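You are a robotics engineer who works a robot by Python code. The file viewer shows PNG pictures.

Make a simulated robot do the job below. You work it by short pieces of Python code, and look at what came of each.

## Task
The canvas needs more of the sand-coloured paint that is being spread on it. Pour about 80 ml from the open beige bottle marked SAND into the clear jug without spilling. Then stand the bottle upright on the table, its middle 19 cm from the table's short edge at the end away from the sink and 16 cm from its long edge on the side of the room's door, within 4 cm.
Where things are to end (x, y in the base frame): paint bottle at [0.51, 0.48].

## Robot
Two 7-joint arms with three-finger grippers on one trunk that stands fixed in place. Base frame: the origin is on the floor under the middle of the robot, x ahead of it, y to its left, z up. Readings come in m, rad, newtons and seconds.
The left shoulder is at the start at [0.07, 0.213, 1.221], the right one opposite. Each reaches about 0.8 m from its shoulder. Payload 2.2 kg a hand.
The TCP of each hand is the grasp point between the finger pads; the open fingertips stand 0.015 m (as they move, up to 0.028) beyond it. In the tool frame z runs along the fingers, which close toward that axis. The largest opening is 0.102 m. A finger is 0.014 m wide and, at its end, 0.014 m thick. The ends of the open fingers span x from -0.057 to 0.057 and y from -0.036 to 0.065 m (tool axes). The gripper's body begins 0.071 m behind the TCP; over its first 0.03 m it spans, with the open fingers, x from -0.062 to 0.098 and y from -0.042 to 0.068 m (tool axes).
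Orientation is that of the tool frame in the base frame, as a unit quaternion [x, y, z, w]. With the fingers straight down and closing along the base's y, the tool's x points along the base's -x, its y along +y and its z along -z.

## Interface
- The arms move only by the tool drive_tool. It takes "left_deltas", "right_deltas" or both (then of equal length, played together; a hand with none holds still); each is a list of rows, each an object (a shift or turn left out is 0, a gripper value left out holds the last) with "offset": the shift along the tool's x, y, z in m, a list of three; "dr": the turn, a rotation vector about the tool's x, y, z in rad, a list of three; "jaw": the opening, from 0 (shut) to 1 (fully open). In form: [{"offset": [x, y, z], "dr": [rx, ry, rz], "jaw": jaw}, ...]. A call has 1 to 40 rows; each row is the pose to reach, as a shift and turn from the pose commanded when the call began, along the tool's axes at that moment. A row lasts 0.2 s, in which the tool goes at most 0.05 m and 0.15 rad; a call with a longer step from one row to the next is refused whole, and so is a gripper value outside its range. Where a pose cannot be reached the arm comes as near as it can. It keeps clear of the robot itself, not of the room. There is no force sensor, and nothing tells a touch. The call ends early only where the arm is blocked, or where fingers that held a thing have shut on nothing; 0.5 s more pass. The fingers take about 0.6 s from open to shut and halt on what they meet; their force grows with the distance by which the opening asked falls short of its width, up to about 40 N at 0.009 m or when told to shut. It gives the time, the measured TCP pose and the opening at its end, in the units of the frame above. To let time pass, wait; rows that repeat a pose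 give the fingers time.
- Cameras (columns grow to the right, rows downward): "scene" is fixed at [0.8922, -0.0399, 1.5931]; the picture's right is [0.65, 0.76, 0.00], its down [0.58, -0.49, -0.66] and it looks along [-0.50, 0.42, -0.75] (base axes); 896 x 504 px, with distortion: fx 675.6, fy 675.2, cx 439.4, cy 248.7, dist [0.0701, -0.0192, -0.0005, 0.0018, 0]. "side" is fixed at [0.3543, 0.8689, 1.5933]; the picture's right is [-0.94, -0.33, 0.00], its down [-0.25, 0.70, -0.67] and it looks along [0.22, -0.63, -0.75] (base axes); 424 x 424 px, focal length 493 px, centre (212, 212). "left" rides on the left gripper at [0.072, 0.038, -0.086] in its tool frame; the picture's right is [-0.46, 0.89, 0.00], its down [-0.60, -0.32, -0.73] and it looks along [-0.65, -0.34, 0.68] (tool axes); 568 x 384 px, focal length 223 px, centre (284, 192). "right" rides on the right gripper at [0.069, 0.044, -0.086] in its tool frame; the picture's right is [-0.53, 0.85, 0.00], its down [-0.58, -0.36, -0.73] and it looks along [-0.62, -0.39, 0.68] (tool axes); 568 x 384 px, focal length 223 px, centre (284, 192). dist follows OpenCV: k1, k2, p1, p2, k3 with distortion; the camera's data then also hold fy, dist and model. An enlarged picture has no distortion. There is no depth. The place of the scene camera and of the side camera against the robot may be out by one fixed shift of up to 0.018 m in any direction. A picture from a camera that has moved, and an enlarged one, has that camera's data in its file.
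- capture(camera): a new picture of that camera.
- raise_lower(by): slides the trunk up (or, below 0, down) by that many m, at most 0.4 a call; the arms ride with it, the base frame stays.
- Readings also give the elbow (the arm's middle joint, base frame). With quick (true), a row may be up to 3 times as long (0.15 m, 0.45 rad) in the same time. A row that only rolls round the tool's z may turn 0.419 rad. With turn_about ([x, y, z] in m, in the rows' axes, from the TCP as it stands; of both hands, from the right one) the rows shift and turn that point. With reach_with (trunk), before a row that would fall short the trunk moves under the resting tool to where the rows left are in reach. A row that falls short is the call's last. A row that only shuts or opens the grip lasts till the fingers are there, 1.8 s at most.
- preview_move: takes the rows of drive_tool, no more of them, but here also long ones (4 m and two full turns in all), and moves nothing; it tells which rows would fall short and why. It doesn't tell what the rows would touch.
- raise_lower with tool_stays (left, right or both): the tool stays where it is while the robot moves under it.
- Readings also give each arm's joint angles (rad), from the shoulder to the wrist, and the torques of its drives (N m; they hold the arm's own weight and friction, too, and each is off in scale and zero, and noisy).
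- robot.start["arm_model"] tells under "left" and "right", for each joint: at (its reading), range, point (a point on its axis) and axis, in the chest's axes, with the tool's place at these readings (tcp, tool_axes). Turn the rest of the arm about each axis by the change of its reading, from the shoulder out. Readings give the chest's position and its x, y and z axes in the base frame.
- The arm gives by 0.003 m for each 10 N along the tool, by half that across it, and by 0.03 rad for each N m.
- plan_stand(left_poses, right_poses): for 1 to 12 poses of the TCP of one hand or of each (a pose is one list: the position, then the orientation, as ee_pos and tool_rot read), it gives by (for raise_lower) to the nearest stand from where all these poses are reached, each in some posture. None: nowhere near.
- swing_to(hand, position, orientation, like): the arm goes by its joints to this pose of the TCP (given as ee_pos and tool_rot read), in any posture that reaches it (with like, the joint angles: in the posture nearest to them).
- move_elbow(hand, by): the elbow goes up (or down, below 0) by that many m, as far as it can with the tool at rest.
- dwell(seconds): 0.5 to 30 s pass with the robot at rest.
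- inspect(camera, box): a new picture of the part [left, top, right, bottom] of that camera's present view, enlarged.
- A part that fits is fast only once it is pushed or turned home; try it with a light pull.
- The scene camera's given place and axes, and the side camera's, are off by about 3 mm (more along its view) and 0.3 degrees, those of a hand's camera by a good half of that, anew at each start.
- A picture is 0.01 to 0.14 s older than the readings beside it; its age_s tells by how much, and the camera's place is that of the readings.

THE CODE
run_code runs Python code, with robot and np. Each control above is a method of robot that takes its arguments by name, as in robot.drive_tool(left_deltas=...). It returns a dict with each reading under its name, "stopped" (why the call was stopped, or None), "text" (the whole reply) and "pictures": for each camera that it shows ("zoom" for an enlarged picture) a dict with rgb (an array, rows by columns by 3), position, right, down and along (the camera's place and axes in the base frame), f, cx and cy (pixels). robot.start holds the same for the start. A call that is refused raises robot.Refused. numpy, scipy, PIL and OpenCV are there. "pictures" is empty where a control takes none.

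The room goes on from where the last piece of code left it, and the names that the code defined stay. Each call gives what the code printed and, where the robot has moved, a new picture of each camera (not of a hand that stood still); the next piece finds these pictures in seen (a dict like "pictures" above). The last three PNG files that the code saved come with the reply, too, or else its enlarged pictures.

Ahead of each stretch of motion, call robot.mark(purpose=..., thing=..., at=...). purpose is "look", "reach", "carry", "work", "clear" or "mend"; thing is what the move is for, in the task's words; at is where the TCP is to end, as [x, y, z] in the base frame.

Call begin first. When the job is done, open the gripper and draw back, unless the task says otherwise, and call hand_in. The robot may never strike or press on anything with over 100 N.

Request:
begin()

```text
The code runs in /workdir/runs/start0.
t: 0.0
left_ee_pos: [0.315, 0.4417, 1.113]
left_tool_rot: [0.0, 1.0, 0.0, 0.0]
left_width: 0.0997
left_joint angles: [0.478, 1.997, -0.394, 2.042, 1.96, -1.506, 0.278]
left_joint torques: [4.53, 9.4, 6.56, -2.19, 0.09, -0.02, 0.03]
left_elbow: [0.0426, 0.4927, 1.3321]
right_ee_pos: [0.5094, 0.0108, 1.1192]
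right_tool_rot: [0.0, 1.0, 0.0, -0.001]
right_width: 0.0996
right_joint angles: [1.688, 0.117, -1.36, 1.23, -1.534, 1.822, -2.012]
right_joint torques: [16.43, 1.08, 6.15, -2.58, -0.1, 0.1, -0.17]
right_elbow: [0.3719, -0.222, 1.2619]
trunk travel left (down, up): [-0.758, 0.182]
chest position: [0.0006, -0.0011, 1.2214]
chest axes: [[1.0, 0.0004, 0.0], [-0.0004, 1.0, 0.0], [0.0, 0.0, 1.0]]
at 0 s; pictures: scene, right, left, side
```

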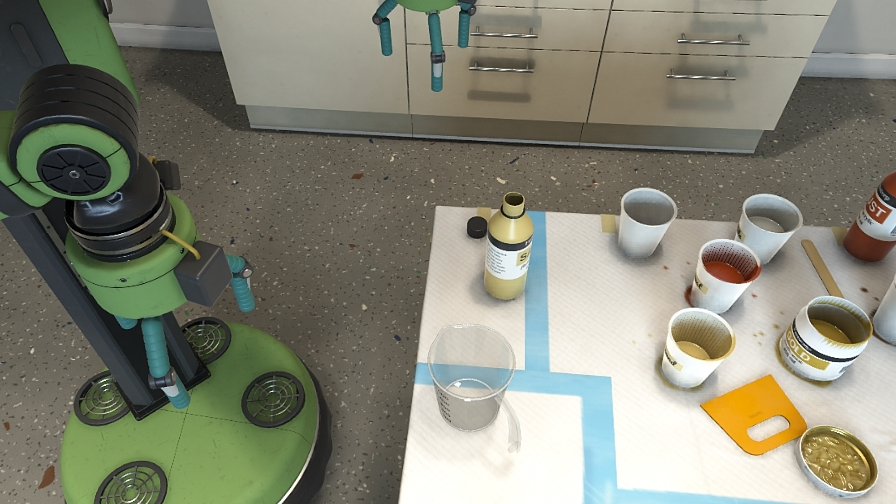

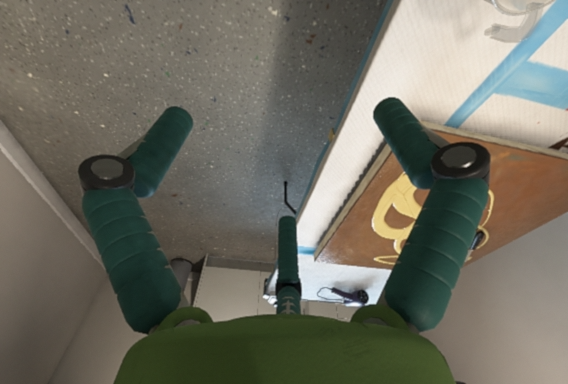

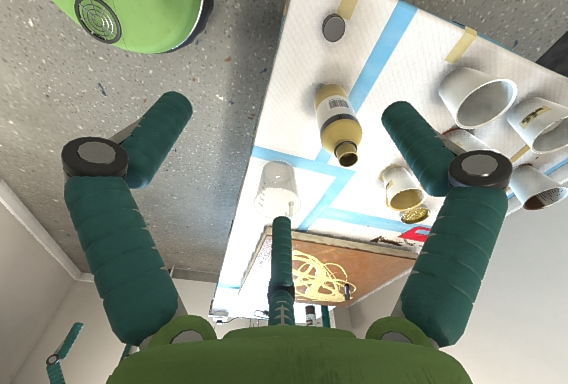

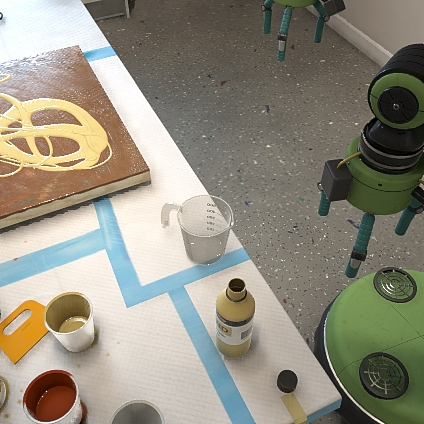

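```python
import json
from PIL import Image
print(robot.start.keys())
print(robot.start['arm_model'])
for k,p in robot.start['pictures'].items():
    print(k,{a:(b if a!='rgb' else b.shape) for a,b in p.items()})
r1=robot.inspect(camera='scene',box=[440,175,580,315])
r2=robot.inspect(camera='scene',box=[400,310,550,460])
r3=robot.inspect(camera='side',box=[150,180,250,280])
for r in (r1,r2,r3):
    print({a:(b if a!='rgb' else b.shape) for a,b in r['pictures']['zoom'].items()})
```

```text
dict_keys(['stopped', 'text', 't', 'left_ee_pos', 'left_tool_rot', 'left_width', 'left_joint angles', 'left_joint torques', 'left_elbow', 'right_ee_pos', 'right_tool_rot', 'right_width', 'right_joint angles', 'right_joint torques', 'right_elbow', 'trunk travel left (down, up)', 'chest position', 'chest axes', 'pictures', 'arm_model'])
{'left': {'at': [0.47892, 1.99631, -0.39514, 2.04273, 1.95983, -1.50587, 0.27698], 'range': [[-1.15192, 2.96706], [-0.40143, 2.56563], [-2.56563, 2.56563], [0.03491, 2.51327], [-2.86234, 2.86234], [-2.00713, 2.00713], [-3.00197, 3.00197]], 'point': [[0.07, 0.1462, 0.0], [0.07, 0.2133, 0.0], [0.0528, 0.2957, 0.0331], [0.0408, 0.4925, 0.1138], [0.1343, 0.4936, 0.1189], [0.316, 0.442, 0.1066], [0.316, 0.442, 0.0516]], 'axis': [[0.0, -1.0, 0.0], [0.8875, 0.0, 0.4608], [0.1902, -0.9108, -0.3664], [0.0457, 0.381, -0.9234], [-0.9599, 0.2726, 0.0649], [-0.2732, -0.962, 0.0004], [0.0002, 0.0004, 1.0]], 'slides': [False, False, False, False, False, False, False], 'tcp': [0.316, 0.442, -0.1069], 'tool_axes': [[-1.0, -0.0003, 0.0002], [-0.0003, 1.0, -0.0004], [-0.0002, -0.0004, -1.0]]}, 'right': {'at': [1.68773, 0.11694, -1.35909, 1.23011, -1.53467, 1.82125, -2.01167], 'range': [[-1.15192, 2.96706], [-0.40143, 2.56563], [-2.56563, 2.56563], [0.03491, 2.51327], [-2.86234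, 2.86234], [-2.00713, 2.00713], [-3.00197, 3.00197]], 'point': [[0.07, -0.1462, 0.0], [0.07, -0.2133, 0.0], [0.1593, -0.2238, 0.0105], [0.3701, -0.2206, 0.0413], [0.4327, -0.155, 0.0644], [0.511, 0.0109, 0.1113], [0.511, 0.0109, 0.0563]], 'axis': [[0.0, -1.0, 0.0], [0.1166, 0.0, -0.9932], [0.9864, -0.1167, 0.1158], [-0.1384, -0.2087, 0.9681], [0.4133, 0.8762, 0.2479], [-0.9044, 0.4266, 0.0001], [0.0, 0.0001, -1.0]], 'slides': [False, False, False, False, False, False, False], 'tcp': [0.511, 0.0109, -0.1022], 'tool_axes': [[-1.0, -0.0002, 0.0], [-0.0002, 1.0, 0.0001], [0.0, 0.0001, -1.0]]}}
scene {'position': array([ 0.8922, -0.0399,  1.5931]), 'right': array([0.6459, 0.7635, 0.    ]), 'down': array([ 0.5759, -0.4872, -0.6564]), 'along': array([-0.5012,  0.424 , -0.7544]), 'f': 675.6, 'cx': 439.4, 'cy': 248.7, 'fy': 675.2, 'dist': array([ 0.0701, -0.0192, -0.0005,  0.0018,  0.    ]), 'model': 'radial', 'age_s': 0.022, 'rgb': (504, 896, 3)}
right {'position': array([0.4422, 0.0529, 1.2044]), 'right': array([ 0.534 ,  0.8455, -0.0011]), 'down': array([ 0.5759, -0.3628,  0.7326]), 'along': array([ 0.6191, -0.3918, -0.6807]), 'f': 222.7, 'cx': 284.0, 'cy': 192.0, 'age_s': 0.02, 'rgb': (384, 568, 3)}
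left {'position': array([0.2426, 0.4788, 1.2003]), 'right': array([ 4.628e-01,  8.865e-01, -2.000e-04]), 'down': array([ 0.6049, -0.3157,  0.731 ]), 'along': array([ 0.648 , -0.3384, -0.6824]), 'f': 222.7, 'cx': 284.0, 'cy': 192.0, 'age_s': 0.023, 'rgb': (384, 568, 3)}
side {'position': array([0.3543, 0.8689, 1.5933]), 'right': array([-0.9427, -0.3338,  0.    ]), 'down': array([-0.2488,  0.7026, -0.6667]), 'along': array([ 0.2225, -0.6285, -0.7453]), 'f': 492.9, 'cx': 212.0, 'cy': 212.0, 'age_s': 0.026, 'rgb': (424, 424, 3)}
{'position': array([ 0.8922, -0.0399,  1.5931]), 'right': array([0.6459, 0.7635, 0.    ]), 'down': array([ 0.5759, -0.4872, -0.6564]), 'along': array([-0.5012,  0.424 , -0.7544]), 'f': 2441.2, 'cx': 193.9, 'cy': 266.0, 'age_s': 0.022, 'rgb': (506, 896, 3)}
{'position': array([ 0.8922, -0.0399,  1.5931]), 'right': array([0.6459, 0.7635, 0.    ]), 'down': array([ 0.5759, -0.4872, -0.6564]), 'along': array([-0.5012,  0.424 , -0.7544]), 'f': 2292.6, 'cx': 327.7, 'cy': -207.7, 'age_s': 0.022, 'rgb': (506, 896, 3)}
{'position': array([0.3543, 0.8689, 1.5933]), 'right': array([-0.9427, -0.3338,  0.    ]), 'down': array([-0.2488,  0.7026, -0.6667]), 'along': array([ 0.2225, -0.6285, -0.7453]), 'f': 2089.9, 'cx': 262.9, 'cy': 135.7, 'age_s': 0.026, 'rgb': (424, 424, 3)}
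at 0 s; pictures: 002_zoom.png, 003_zoom.png, 004_zoom.png
```

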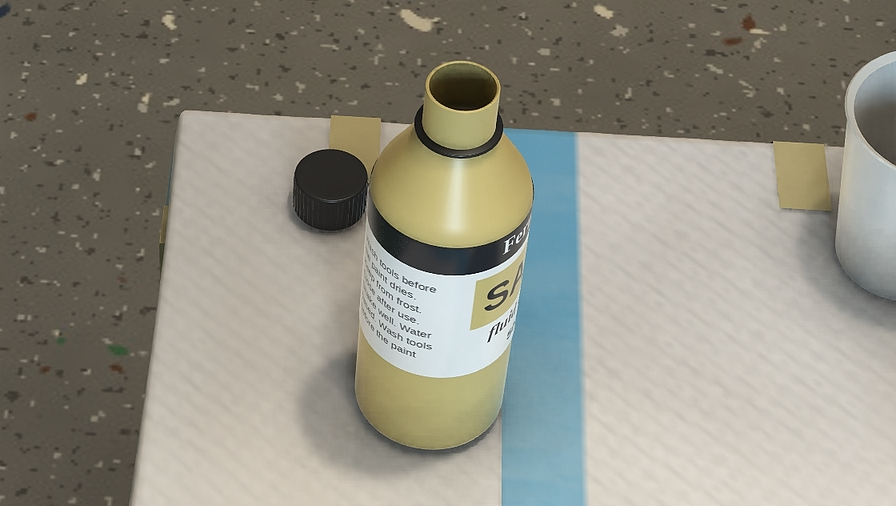

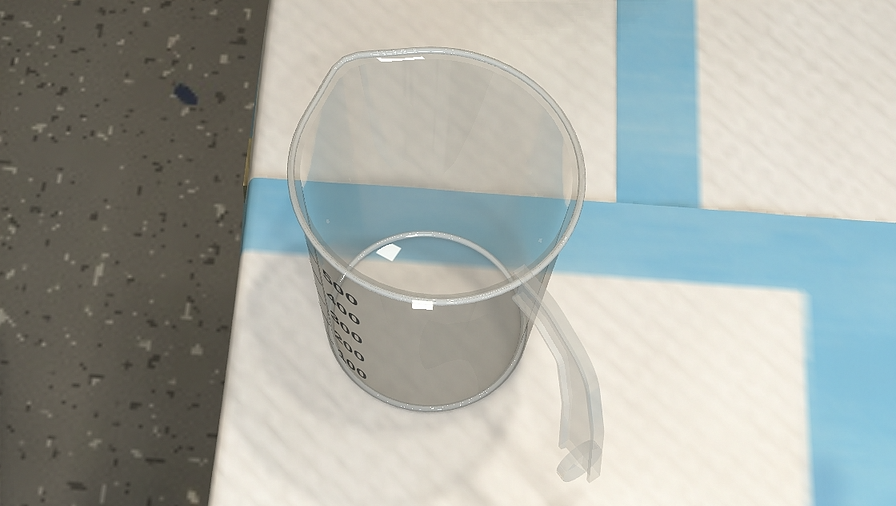

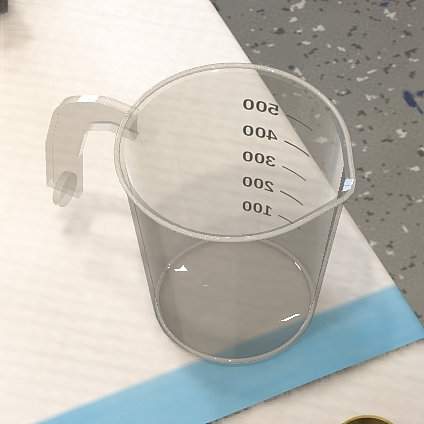

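```python
Z={}
Z['sc_b']=r1['pictures']['zoom'];Z['sc_j']=r2['pictures']['zoom'];Z['si_j']=r3['pictures']['zoom']
Z['si_b']=robot.inspect(camera='side',box=[185,268,285,368])['pictures']['zoom']
Z['l_b']=robot.inspect(camera='left',box=[270,70,410,175])['pictures']['zoom']
Z['l_j']=robot.inspect(camera='left',box=[225,150,335,230])['pictures']['zoom']
for k in Z: print(k,{a:(b if a!='rgb' else b.shape) for a,b in Z[k].items()})
```

```text
sc_b {'position': array([ 0.8922, -0.0399,  1.5931]), 'right': array([0.6459, 0.7635, 0.    ]), 'down': array([ 0.5759, -0.4872, -0.6564]), 'along': array([-0.5012,  0.424 , -0.7544]), 'f': 2441.2, 'cx': 193.9, 'cy': 266.0, 'age_s': 0.022, 'rgb': (506, 896, 3)}
sc_j {'position': array([ 0.8922, -0.0399,  1.5931]), 'right': array([0.6459, 0.7635, 0.    ]), 'down': array([ 0.5759, -0.4872, -0.6564]), 'along': array([-0.5012,  0.424 , -0.7544]), 'f': 2292.6, 'cx': 327.7, 'cy': -207.7, 'age_s': 0.022, 'rgb': (506, 896, 3)}
si_j {'position': array([0.3543, 0.8689, 1.5933]), 'right': array([-0.9427, -0.3338,  0.    ]), 'down': array([-0.2488,  0.7026, -0.6667]), 'along': array([ 0.2225, -0.6285, -0.7453]), 'f': 2089.9, 'cx': 262.9, 'cy': 135.7, 'age_s': 0.026, 'rgb': (424, 424, 3)}
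si_b {'position': array([0.3543, 0.8689, 1.5933]), 'right': array([-0.9427, -0.3338,  0.    ]), 'down': array([-0.2488,  0.7026, -0.6667]), 'along': array([ 0.2225, -0.6285, -0.7453]), 'f': 2089.9, 'cx': 114.5, 'cy': -237.4, 'age_s': 0.026, 'rgb': (424, 424, 3)}
l_b {'position': array([0.2426, 0.4788, 1.2003]), 'right': array([ 4.628e-01,  8.865e-01, -2.000e-04]), 'down': array([ 0.6049, -0.3157,  0.731 ]), 'along': array([ 0.648 , -0.3384, -0.6824]), 'f': 814.4, 'cx': 79.2, 'cy': 446.2, 'age_s': 0.023, 'rgb': (384, 568, 3)}
l_j {'position': array([0.2426, 0.4788, 1.2003]), 'right': array([ 4.628e-01,  8.865e-01, -2.000e-04]), 'down': array([ 0.6049, -0.3157,  0.731 ]), 'along': array([ 0.648 , -0.3384, -0.6824]), 'f': 1068.9, 'cx': 303.2, 'cy': 201.6, 'age_s': 0.023, 'rgb': (384, 568, 3)}
at 0 s; pictures: 005_zoom.png, 006_zoom.png, 007_zoom.png
```

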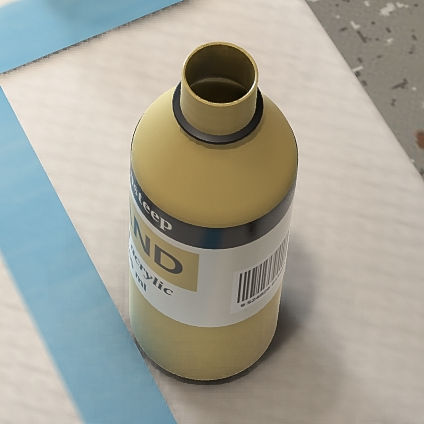

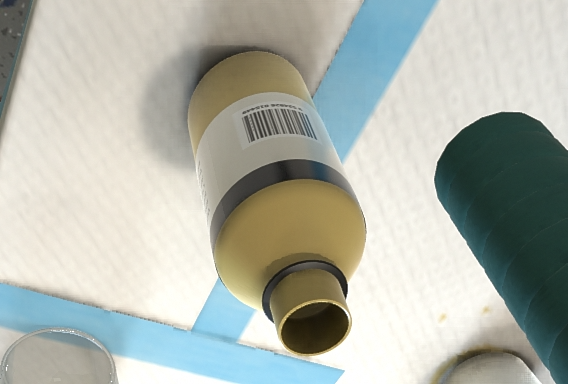

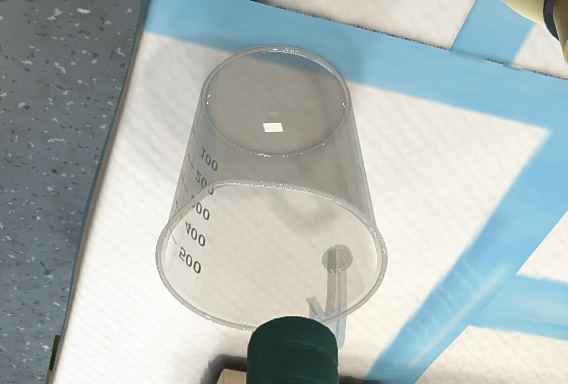

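```python
import cv2
def ray(p,u,v):
    if 'dist' in p:
        K=np.array([[p['f'],0,p['cx']],[0,p.get('fy',p['f']),p['cy']],[0,0,1]])
        x,y=cv2.undistortPoints(np.array([[[u,v]]],float),K,np.array(p['dist']))[0,0]
    else:
        x=(u-p['cx'])/p['f'];y=(v-p['cy'])/p['f']
    d=p['along']+x*p['right']+y*p['down']
    return np.array(p['position']),d/np.linalg.norm(d)
def tri(obs):
    A=np.zeros((3,3));b=np.zeros(3);R=[]
    for p,u,v in obs:
        o,d=ray(p,u,v);M=np.eye(3)-np.outer(d,d);A+=M;b+=M@o;R.append((o,M))
    X=np.linalg.solve(A,b)
    return X.round(4),[ (M@(X-o)).round(4) for o,M in R]
def onz(p,u,v,z):
    o,d=ray(p,u,v);return o+d*(z-o[2])/d[2]
def proj(p,X):
    X=np.atleast_2d(X)-p['position']
    x=X@p['right']/(X@p['along']);y=X@p['down']/(X@p['along'])
    if 'dist' in p:
        k1,k2,p1,p2,k3=p['dist'];r2=x*x+y*y;s=1+k1*r2+k2*r2**2+k3*r2**3
        x,y=x*s+2*p1*x*y+p2*(r2+2*x*x),y*s+p1*(r2+2*y*y)+2*p2*x*y
    return np.stack([p['cx']+p['f']*x,p['cy']+p.get('fy',p['f'])*y],1)
S=robot.start['pictures']
print('mouth',tri([(Z['sc_b'],463,86),(Z['si_b'],220,73),(Z['l_b'],314.5,326.5)]))
print('mouth',tri([(Z['sc_b'],463,86),(Z['si_b'],220,73)]))
print('jugbot',tri([(Z['sc_j'],430,321),(Z['si_j'],236,300),(Z['l_j'],277,101)]))
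print('jugbot',tri([(Z['sc_j'],430,321),(Z['si_j'],236,300)]))
print('jugrim',tri([(Z['sc_j'],436,175),(Z['si_j'],233,150),(Z['l_j'],272,257)]))
print('jugrim',tri([(Z['sc_j'],436,175),(Z['si_j'],233,150)]))
print('tape corner',tri([(S['scene'],611,376),(S['side'],127,307),(S['left'],357,171)]))
print('tape corner',tri([(S['scene'],611,376),(S['side'],127,307)]))
print('cap',tri([(S['scene'],477,223),(S['side'],287,379),(S['left'],334,28)]))
print('cap',tri([(S['scene'],477,223),(S['side'],287,379)]))
print('corner',tri([(S['scene'],436,206),(S['side'],342,399)]))
```

```text
mouth (array([0.4602, 0.461 , 0.9501]), [array([0.0001, 0.0034, 0.0026]), array([ 0.0011,  0.0031, -0.0018]), array([-0.0012, -0.0065, -0.0008])])
mouth (array([0.4602, 0.4564, 0.9488]), [array([-0.0007, -0.0004,  0.0001]), array([ 0.0007,  0.0004, -0.0001])])
jugbot (array([0.5801, 0.28  , 0.7615]), [array([-0.0001,  0.0022,  0.0009]), array([ 0.002 ,  0.0032, -0.0017]), array([-0.0019, -0.0054,  0.0009])])
jugbot (array([0.5795, 0.2767, 0.762 ]), [array([-0.0011, -0.0006,  0.0002]), array([ 0.0011,  0.0006, -0.0002])])
jugrim (array([0.5802, 0.2789, 0.8727]), [array([0.0007, 0.0026, 0.0009]), array([ 0.0014,  0.0031, -0.0021]), array([-0.0021, -0.0057,  0.0012])])
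jugrim (array([0.5797, 0.2752, 0.8736]), [array([-0.0005, -0.0003,  0.0001]), array([ 0.0005,  0.0003, -0.0001])])
tape corner (array([0.6736, 0.4608, 0.7641]), [array([-0.0001,  0.0033,  0.002 ]), array([ 0.0002,  0.0042, -0.002 ]), array([-0.0001, -0.0075,  0.    ])])
tape corner (array([0.6742, 0.456 , 0.7646]), [array([-0.0002, -0.0001, -0.    ]), array([0.0002, 0.0001, 0.    ])])
cap (array([0.3488, 0.5042, 0.7811]), [array([0.0002, 0.003 , 0.0019]), array([-0.0012,  0.0036, -0.0016]), array([ 0.001 , -0.0066, -0.0002])])
cap (array([0.3499, 0.4999, 0.7812]), [array([-0., -0.,  0.]), array([ 0.,  0., -0.])])
corner (array([0.2539, 0.491 , 0.7533]), [array([-0.0009, -0.0006,  0.0004]), array([ 0.0009,  0.0006, -0.0004])])
at 0 s; pictures: none, as the robot has not moved
```

```python
Z['sc_lf']=robot.inspect(camera='scene',box=[340,0,510,100])['pictures']['zoom']
Z['si_lf']=robot.inspect(camera='side',box=[294,150,424,285])['pictures']['zoom']
Z['sc_rf']=robot.inspect(camera='scene',box=[50,190,290,420])['pictures']['zoom']
```

```text
at 0 s; pictures: 008_zoom.png, 009_zoom.png, 010_zoom.png
```

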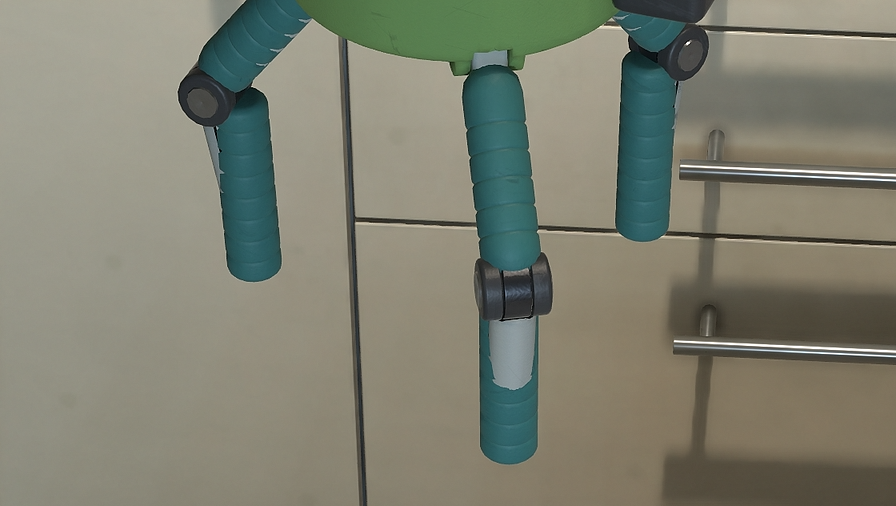

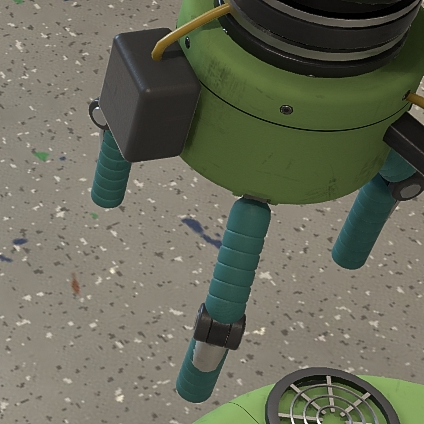

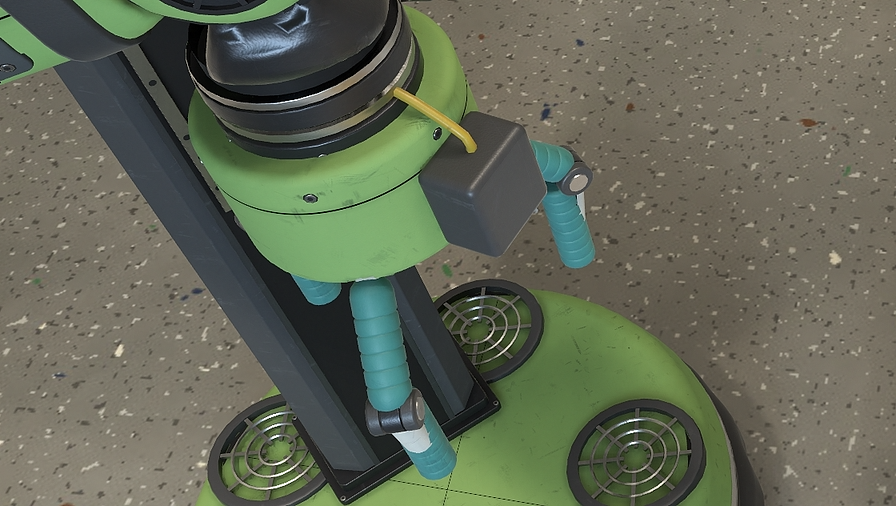

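```python
from scipy.spatial.transform import Rotation as Rot
from scipy.optimize import least_squares
L0=np.array(robot.start['left_ee_pos']);R0=np.array(robot.start['right_ee_pos'])
# fingertip end-face centres
fa=tri([(Z['sc_lf'],509,449),(Z['si_lf'],107,198)])
fb=tri([(Z['sc_lf'],642,229),(Z['si_lf'],193,389)])
fc=tri([(Z['sc_lf'],254,268),(Z['si_lf'],348,258)])
for f in (fa,fb,fc): print(f, f[0]-L0)
c=(fa[0]+fb[0]+fc[0])/3;print(c,c-L0)
for f in (fa,fb,fc):
    d=f[0]-c;print(np.hypot(d[0],d[1]),np.degrees(np.arctan2(d[1],-d[0])))
print('hub c',tri([(Z['sc_lf'],207,94),(Z['si_lf'],404,183)])[0]-c)
print('hub a',tri([(Z['sc_lf'],513,287),(Z['si_lf'],104,108)])[0]-c)
print('hub b',tri([(Z['sc_lf'],668,48),(Z['si_lf'],220,326)])[0]-c)
Z['si_rf']=robot.inspect(camera='side',box=[250,0,350,75])['pictures']['zoom']
Z['r_j']=robot.inspect(camera='right',box=[380,0,568,150])['pictures']['zoom']
Z['l_t']=robot.inspect(camera='left',box=[230,0,480,240])['pictures']['zoom']
```

```text
(array([0.3617, 0.4033, 1.0969]), [array([-0.0011, -0.0006,  0.0006]), array([ 0.0011,  0.0006, -0.0006])]) [ 0.0467 -0.0384 -0.0161]
(array([0.3114, 0.4901, 1.0966]), [array([-0.0011, -0.0006,  0.0006]), array([ 0.0011,  0.0006, -0.0006])]) [-0.0036  0.0484 -0.0164]
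(array([0.2613, 0.4033, 1.097 ]), [array([-0.0011, -0.0007,  0.0008]), array([ 0.0011,  0.0007, -0.0008])]) [-0.0537 -0.0384 -0.016 ]
[0.31146667 0.43223333 1.09683333] [-0.00353333 -0.00946667 -0.01616667]
0.057970040154855476 -150.05897101939217
0.05786670506911169 89.93399106663131
0.057912280409445314 -29.973948660236015
hub c [-0.05896667 -0.03283333  0.04576667]
hub a [ 0.05883333 -0.03273333  0.04926667]
hub b [-0.00026667  0.06446667  0.04806667]
at 0 s; pictures: 011_zoom.png, 012_zoom.png, 013_zoom.png
```

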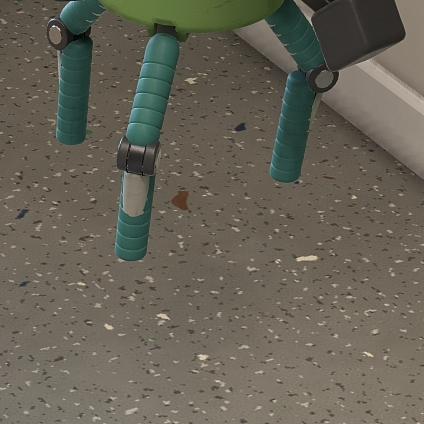

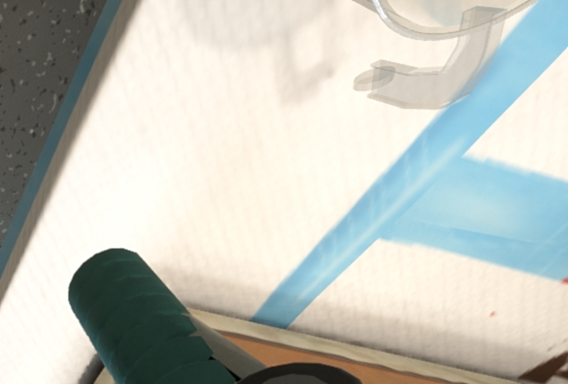

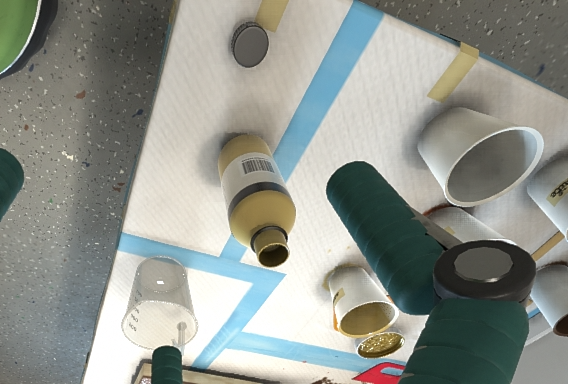

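```python
def fing(T,ang): 
    a=np.radians(ang);return T+np.array([-0.0579*np.cos(a),0.0579*np.sin(a),-0.0145])
known=[(fing(L0,210),[('scene',Z['sc_lf'],509,449),('side',Z['si_lf'],107,198)]),
(fing(L0,90),[('scene',Z['sc_lf'],642,229),('side',Z['si_lf'],193,389)]),
(fing(L0,-30),[('scene',Z['sc_lf'],254,268),('side',Z['si_lf'],348,258)]),
(fing(R0,210),[('scene',Z['sc_rf'],437,463),('side',Z['si_rf'],70,137)]),
(fing(R0,90),[('scene',Z['sc_rf'],578,255),('side',Z['si_rf'],130,253)]),
(fing(R0,-30),[('scene',Z['sc_rf'],323,292),('side',Z['si_rf'],284.5,175)])]
free={'mouth':[('scene',Z['sc_b'],463,86),('side',Z['si_b'],220,73),('left',Z['l_b'],314.5,326.5)],
'jugbot':[('scene',Z['sc_j'],430,321),('side',Z['si_j'],236,300),('left',Z['l_j'],277,101)],
'tape':[('scene',S['scene'],611.5,376.5),('side',S['side'],127,307),('left',Z['l_b'],345,371)],
'tapein':[('scene',Z['sc_j'],808,291),('side',S['side'],141,285),('left',Z['l_j'],553,129)],
'cap':[('scene',Z['sc_b'],330,176),('side',S['side'],287.5,379),('left',Z['l_t'],251,47)]}
def adj(p,cam,x):
    i={'scene':0,'side':1,'left':2}[cam];e=x[3+6*i:9+6*i]
    q=dict(p);q['position']=p['position']+e[:3]+(x[:3] if i<2 else 0)
    Rm=Rot.from_rotvec(e[3:]).as_matrix()
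    for k in('right','down','along'):q[k]=Rm@p[k]
    return q
names=list(free)
def res(x):
    r=[]
    for i,s in enumerate([1,1,.55]):
        e=x[3+6*i:9+6*i];r+=list(e[:3]/(0.003*s))+list(e[3:]/(0.004*s))
    pts=known+[(x[21+3*i:24+3*i],free[n]) for i,n in enumerate(names)]
    for X,obs in pts:
        for cam,p,u,v in obs:
            o,d=ray(adj(p,cam,x),u,v);w=X-o;r+=list((w-d*(w@d))/0.0007)
    return np.array(r)
x0=np.r_[np.zeros(21),np.concatenate([tri([o[1:] for o in free[n]])[0] for n in names])]
sol=least_squares(res,x0,x_scale=0.001);CAL=sol.x
print(sol.cost,CAL[:21].round(4))
for i,n in enumerate(names):print(n,CAL[21+3*i:24+3*i].round(4))
C=lambda p,cam:adj(p,cam,CAL)
def circ(c,r,ax=(0,0,1),n=90):
    ax=np.array(ax,float);u=np.cross(ax,[1,0.3,0.2]);u/=np.linalg.norm(u);v=np.cross(ax,u);t=np.linspace(0,2*np.pi,n)
    return np.array(c)+r*(np.outer(np.cos(t),u)+np.outer(np.sin(t),v))
def overlay(p,curves,s=2):
    im=cv2.resize(np.ascontiguousarray(p['rgb']),None,fx=s,fy=s,interpolation=cv2.INTER_CUBIC)
    for c in curves:
        for u,v in proj(p,c)*s: cv2.circle(im,(int(round(u)),int(round(v))),1,(255,0,0),-1)
    return im
B=CAL[21:24].copy();J=CAL[24:27].copy();TZ=0.762
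cur=[circ([B[0],B[1],z],r) for z,r in [(B[2],0.0142),(TZ+0.003,0.0315),(TZ+0.13,0.0315),(B[2]-0.023,0.0142)]]
Image.fromarray(overlay(C(Z['sc_b'],'scene'),cur)[:,500:1300]).save('a.png')
Image.fromarray(overlay(C(Z['si_b'],'side'),cur)).save('b.png')
Image.fromarray(overlay(C(Z['l_b'],'left'),cur)).save('c.png')
```

```text
9.042911132529735 [ 0.0057  0.0083  0.0014 -0.0012 -0.0009  0.001  -0.0008  0.0027 -0.0013
  0.0012  0.0009 -0.001   0.0003  0.0024 -0.0034  0.0014 -0.0015 -0.0003
 -0.0005 -0.002  -0.0016]
mouth [0.4635 0.4655 0.9503]
jugbot [0.582  0.2848 0.7628]
tape [0.6775 0.4646 0.7644]
tapein [0.6724 0.4103 0.7641]
cap [0.3523 0.5088 0.7809]
at 0 s; pictures: a.png, b.png, c.png
```

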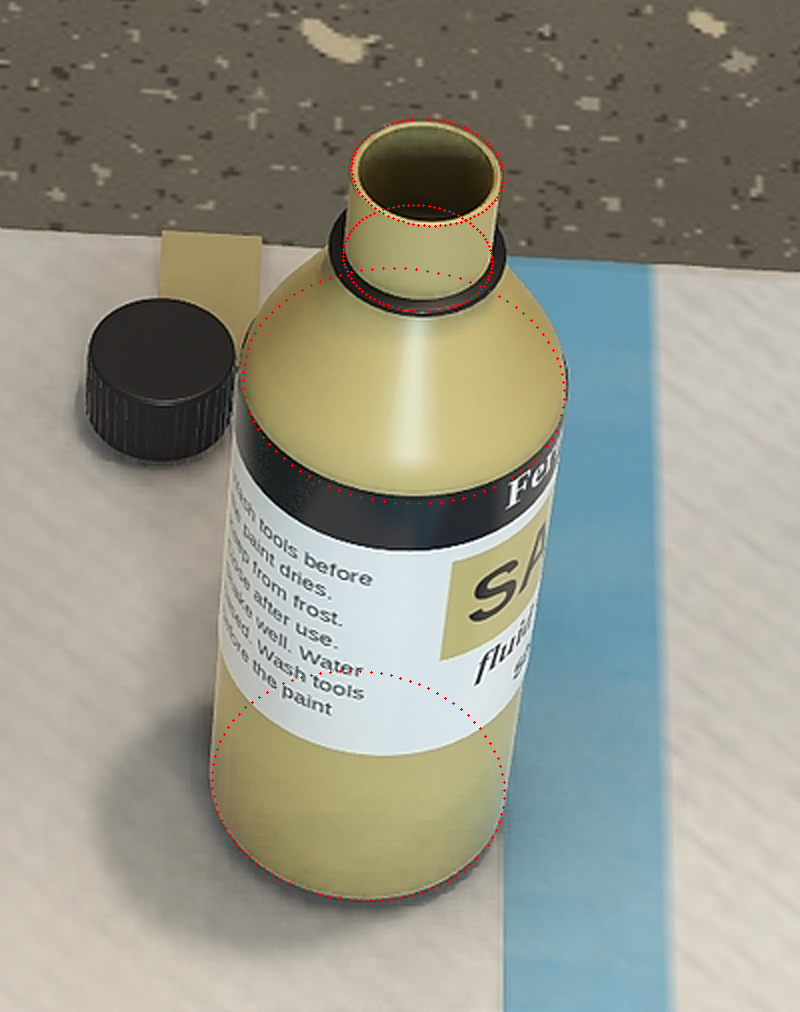

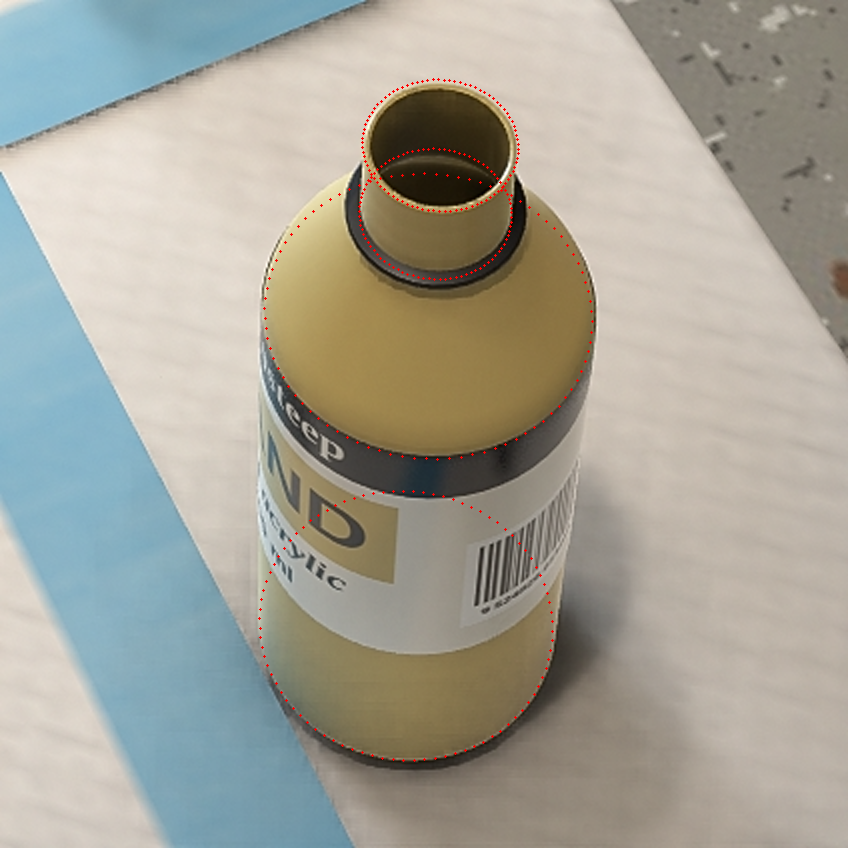

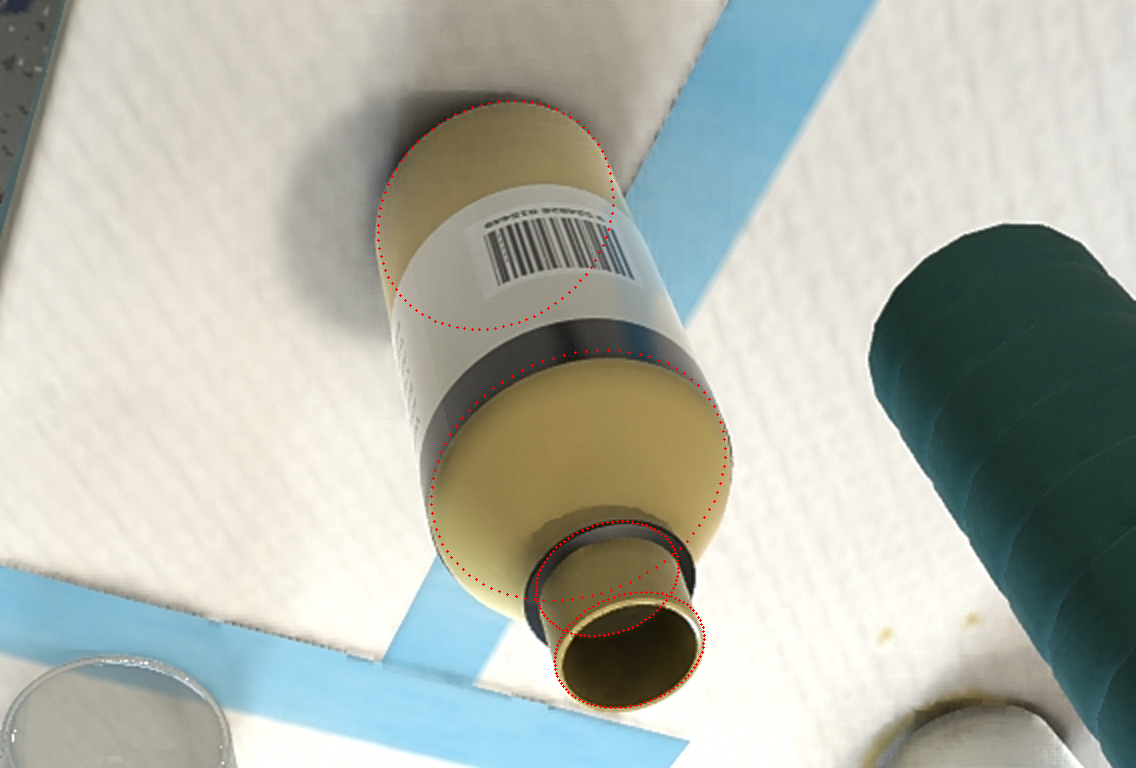

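```python
def fitcirc(obs,x0):
    def f(x):
        r=[]
        for p,pts in obs:
            for u,v in pts:
                X=onz(p,u,v,x[2]);r.append(np.hypot(X[0]-x[0],X[1]-x[1])-x[3])
        return np.array(r)
    s=least_squares(f,x0);return s.x.round(4),np.abs(s.fun).max().round(4)
scj,sij,lj=C(Z['sc_j'],'scene'),C(Z['si_j'],'side'),C(Z['l_j'],'left')
print('rim',fitcirc([(scj,[(582,178),(440,302),(291,175),(500,65),(560,248),(330,262)]),(sij,[(117,148),(230,66),(225,239),(150,215),(160,88),(310,90)]),(lj,[(159,258),(384,256),(200,312),(360,303),(350,208)])],[.582,.285,.873,.05]))
print('bot',fitcirc([(scj,[(428,235),(435,408),(526,320),(350,372),(362,259)]),(sij,[(157,300),(316,296),(236,361),(236,240)]),(lj,[(205,100),(349,100),(277,48),(277,155)])],[.582,.285,.763,.04]))
Z['si_m']=robot.inspect(camera='side',box=[172,193,244,267])['pictures']['zoom']
Z['sc_m']=robot.inspect(camera='scene',box=[420,355,520,439])['pictures']['zoom']
Z['l_m']=robot.inspect(camera='left',box=[240,156,320,220])['pictures']['zoom']
for n,k in zip('abc',['si_m','sc_m','l_m']):
    Image.fromarray(overlay(Z[k],[],2)).save(n+'.png')
```

```text
rim (array([0.5823, 0.2841, 0.8757, 0.0529]), np.float64(0.0025))
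bot (array([0.5822, 0.2847, 0.7644, 0.0387]), np.float64(0.0027))
at 0 s; pictures: a.png, b.png, c.png
```

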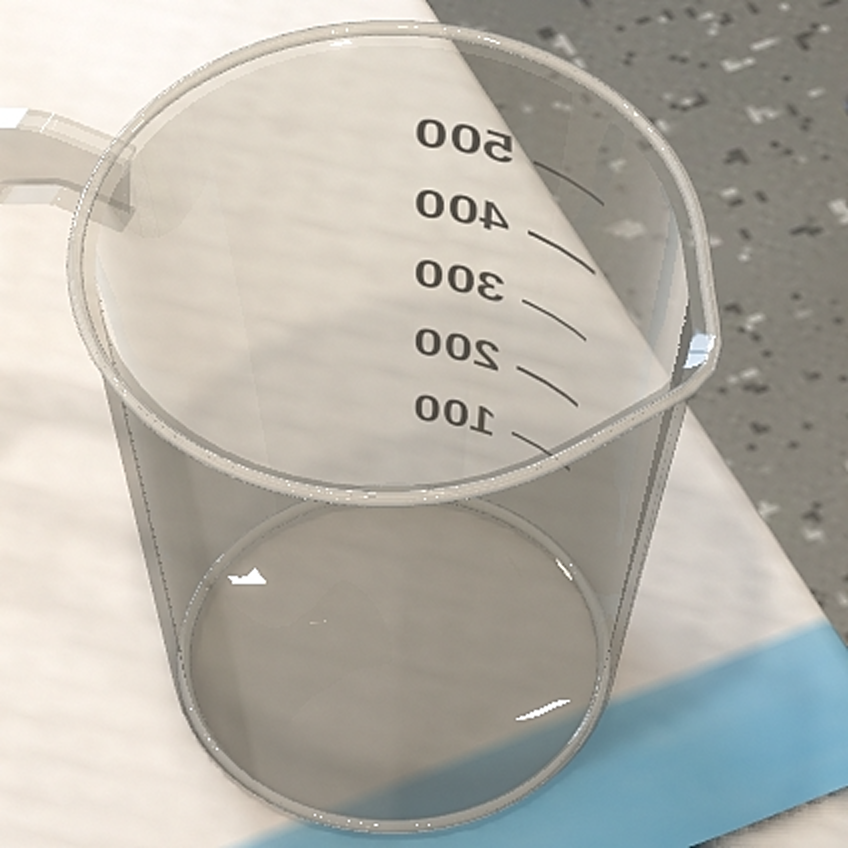

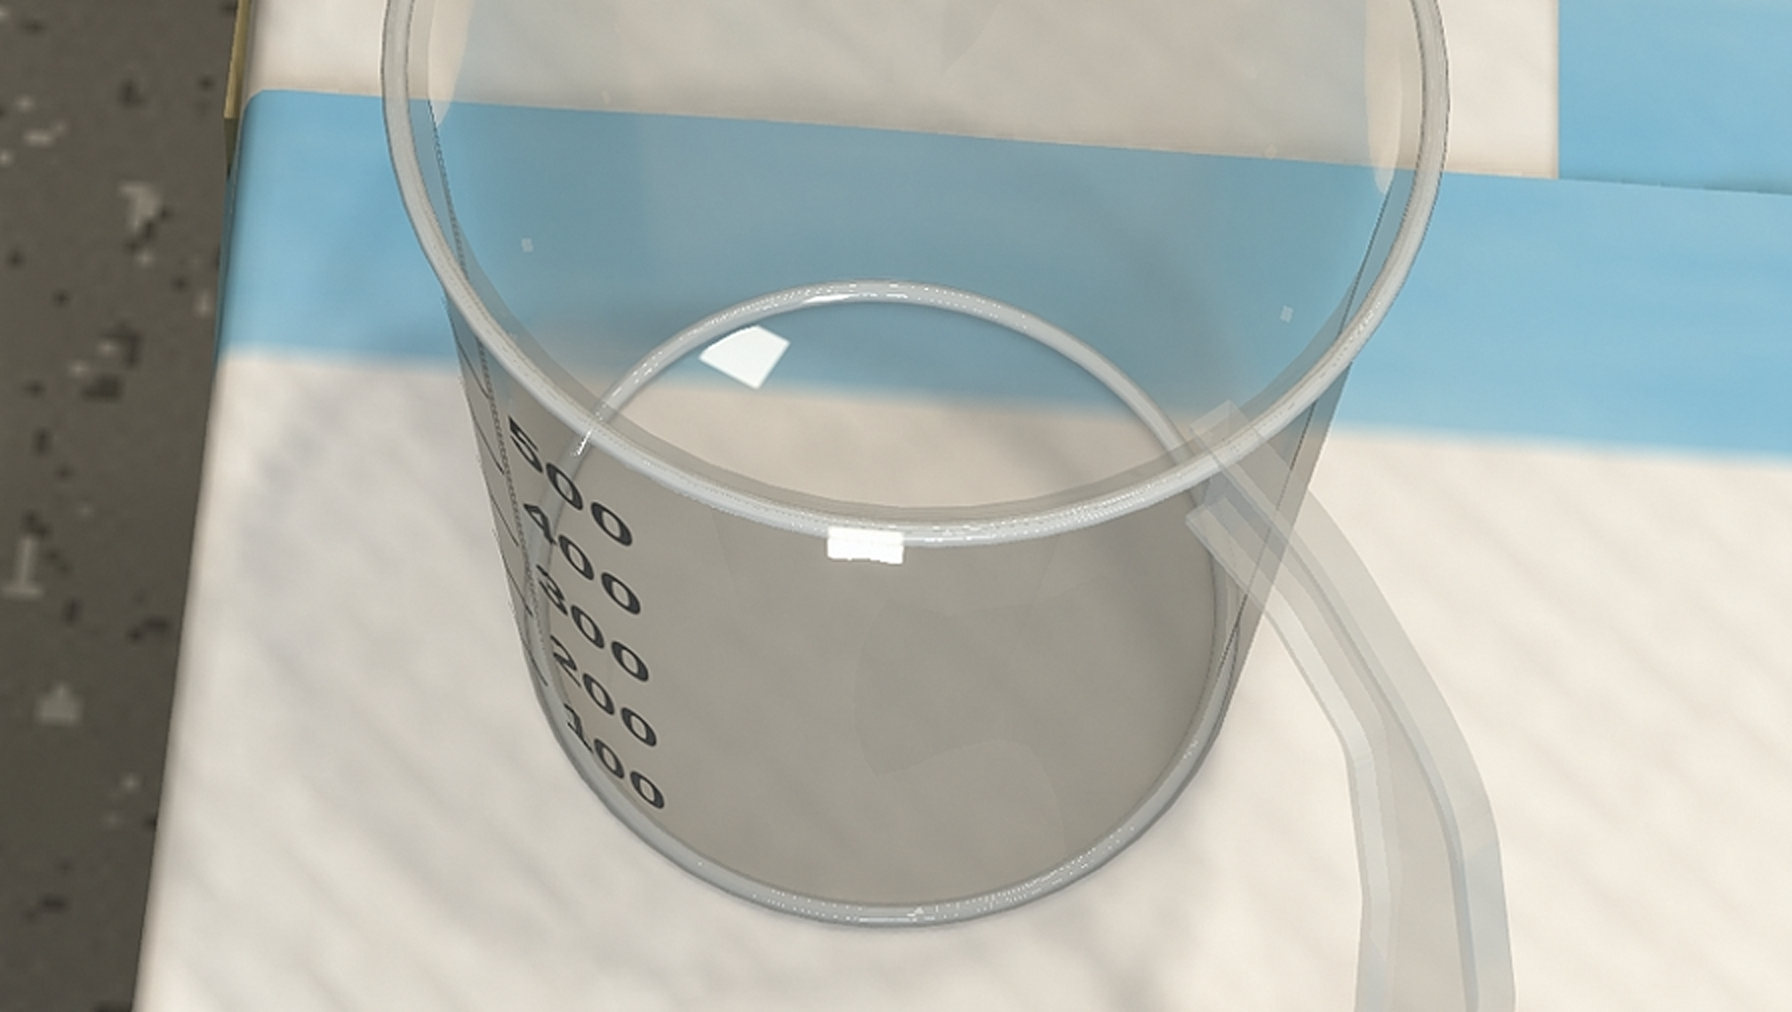

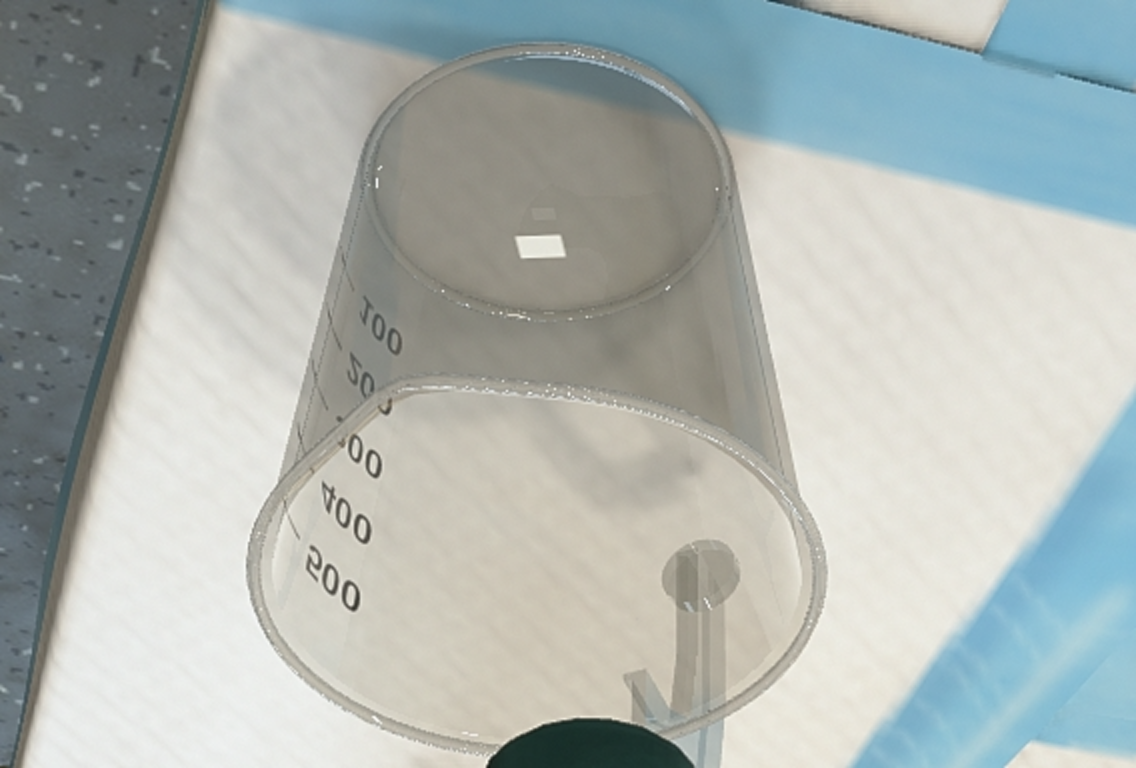

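```python
sim,scm,lm=C(Z['si_m'],'side'),C(Z['sc_m'],'scene'),C(Z['l_m'],'left')
J=np.array([0.5822,0.2845])
mk={100:[(427,408),(647,791),(393,342)],200:[(428,342),(638,727),(385,403)],300:[(429,273),(630,662),(373,465)],400:[(430,203),(621,595),(361,531)],500:[(431,133),(612,527),(350,598)]}
MZ={}
for k,v in mk.items():
    X,e=tri([(p,u/2,w/2) for p,(u,w) in zip((sim,scm,lm),v)])
    MZ[k]=X[2];print(k,X,np.hypot(*(X[:2]-J)).round(4),np.abs(e).max())
zs=np.array(list(MZ.values()));print(np.sqrt(1e-4/np.diff(zs)/np.pi))
# gripper body overlay
def tcirc(T,zt,r): return circ(T+np.array([0,0,zt]),r)
cur=lambda T:[tcirc(T,0.078,0.045),tcirc(T,0.115,0.047)]
Image.fromarray(overlay(C(Z['sc_rf'],'scene'),cur(R0),1)).save('a.png')
Image.fromarray(overlay(C(Z['si_lf'],'side'),cur(L0),2)).save('b.png')
sc=C(S['scene'],'scene');si=C(S['side'],'side')
for n,(u,v,z) in {'corner':(436,206,.763),'edge':(399,500,.763),'short':(800,226,.763),'cupA rim':(648,208,.85),'cupA base':(640,243,.763),'cupsand rim':(701,335,.85),'cupsand base':(684,372,.763),'cupred':(712,296,.763),'cap':(477,230,.763)}.items(): print(n,onz(sc,u,v,z).round(3))
print(tri([(sc,701,335),(si,69,313)]),tri([(sc,730,262),(si,51,397)]))
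```

```text
100 [0.5904 0.2417 0.7846] 0.0436 0.0011
200 [0.5908 0.2402 0.8019] 0.0451 0.001
300 [0.5912 0.2383 0.819 ] 0.0471 0.001
400 [0.5916 0.2365 0.8363] 0.0489 0.0011
500 [0.592  0.2348 0.8532] 0.0507 0.0011
[0.04289454 0.04314466 0.04289454 0.0433992 ]
corner [0.263 0.495 0.763]
edge [0.621 0.133 0.763]
short [0.689 0.92  0.763]
cupA rim [0.543 0.684 0.85 ]
cupA base [0.544 0.693 0.763]
cupsand rim [0.734 0.55  0.85 ]
cupsand base [0.737 0.548 0.763]
cupred [0.683 0.69  0.763]
cap [0.35  0.511 0.763]
(array([0.7337, 0.5502, 0.8491]), [array([-0.0001, -0.0001, -0.    ]), array([0.0001, 0.0001, 0.    ])]) (array([0.6855, 0.6859, 0.8486]), [array([0.0001, 0.    , 0.    ]), array([-0.0001, -0.    , -0.    ])])
at 0 s; pictures: a.png, b.png
```

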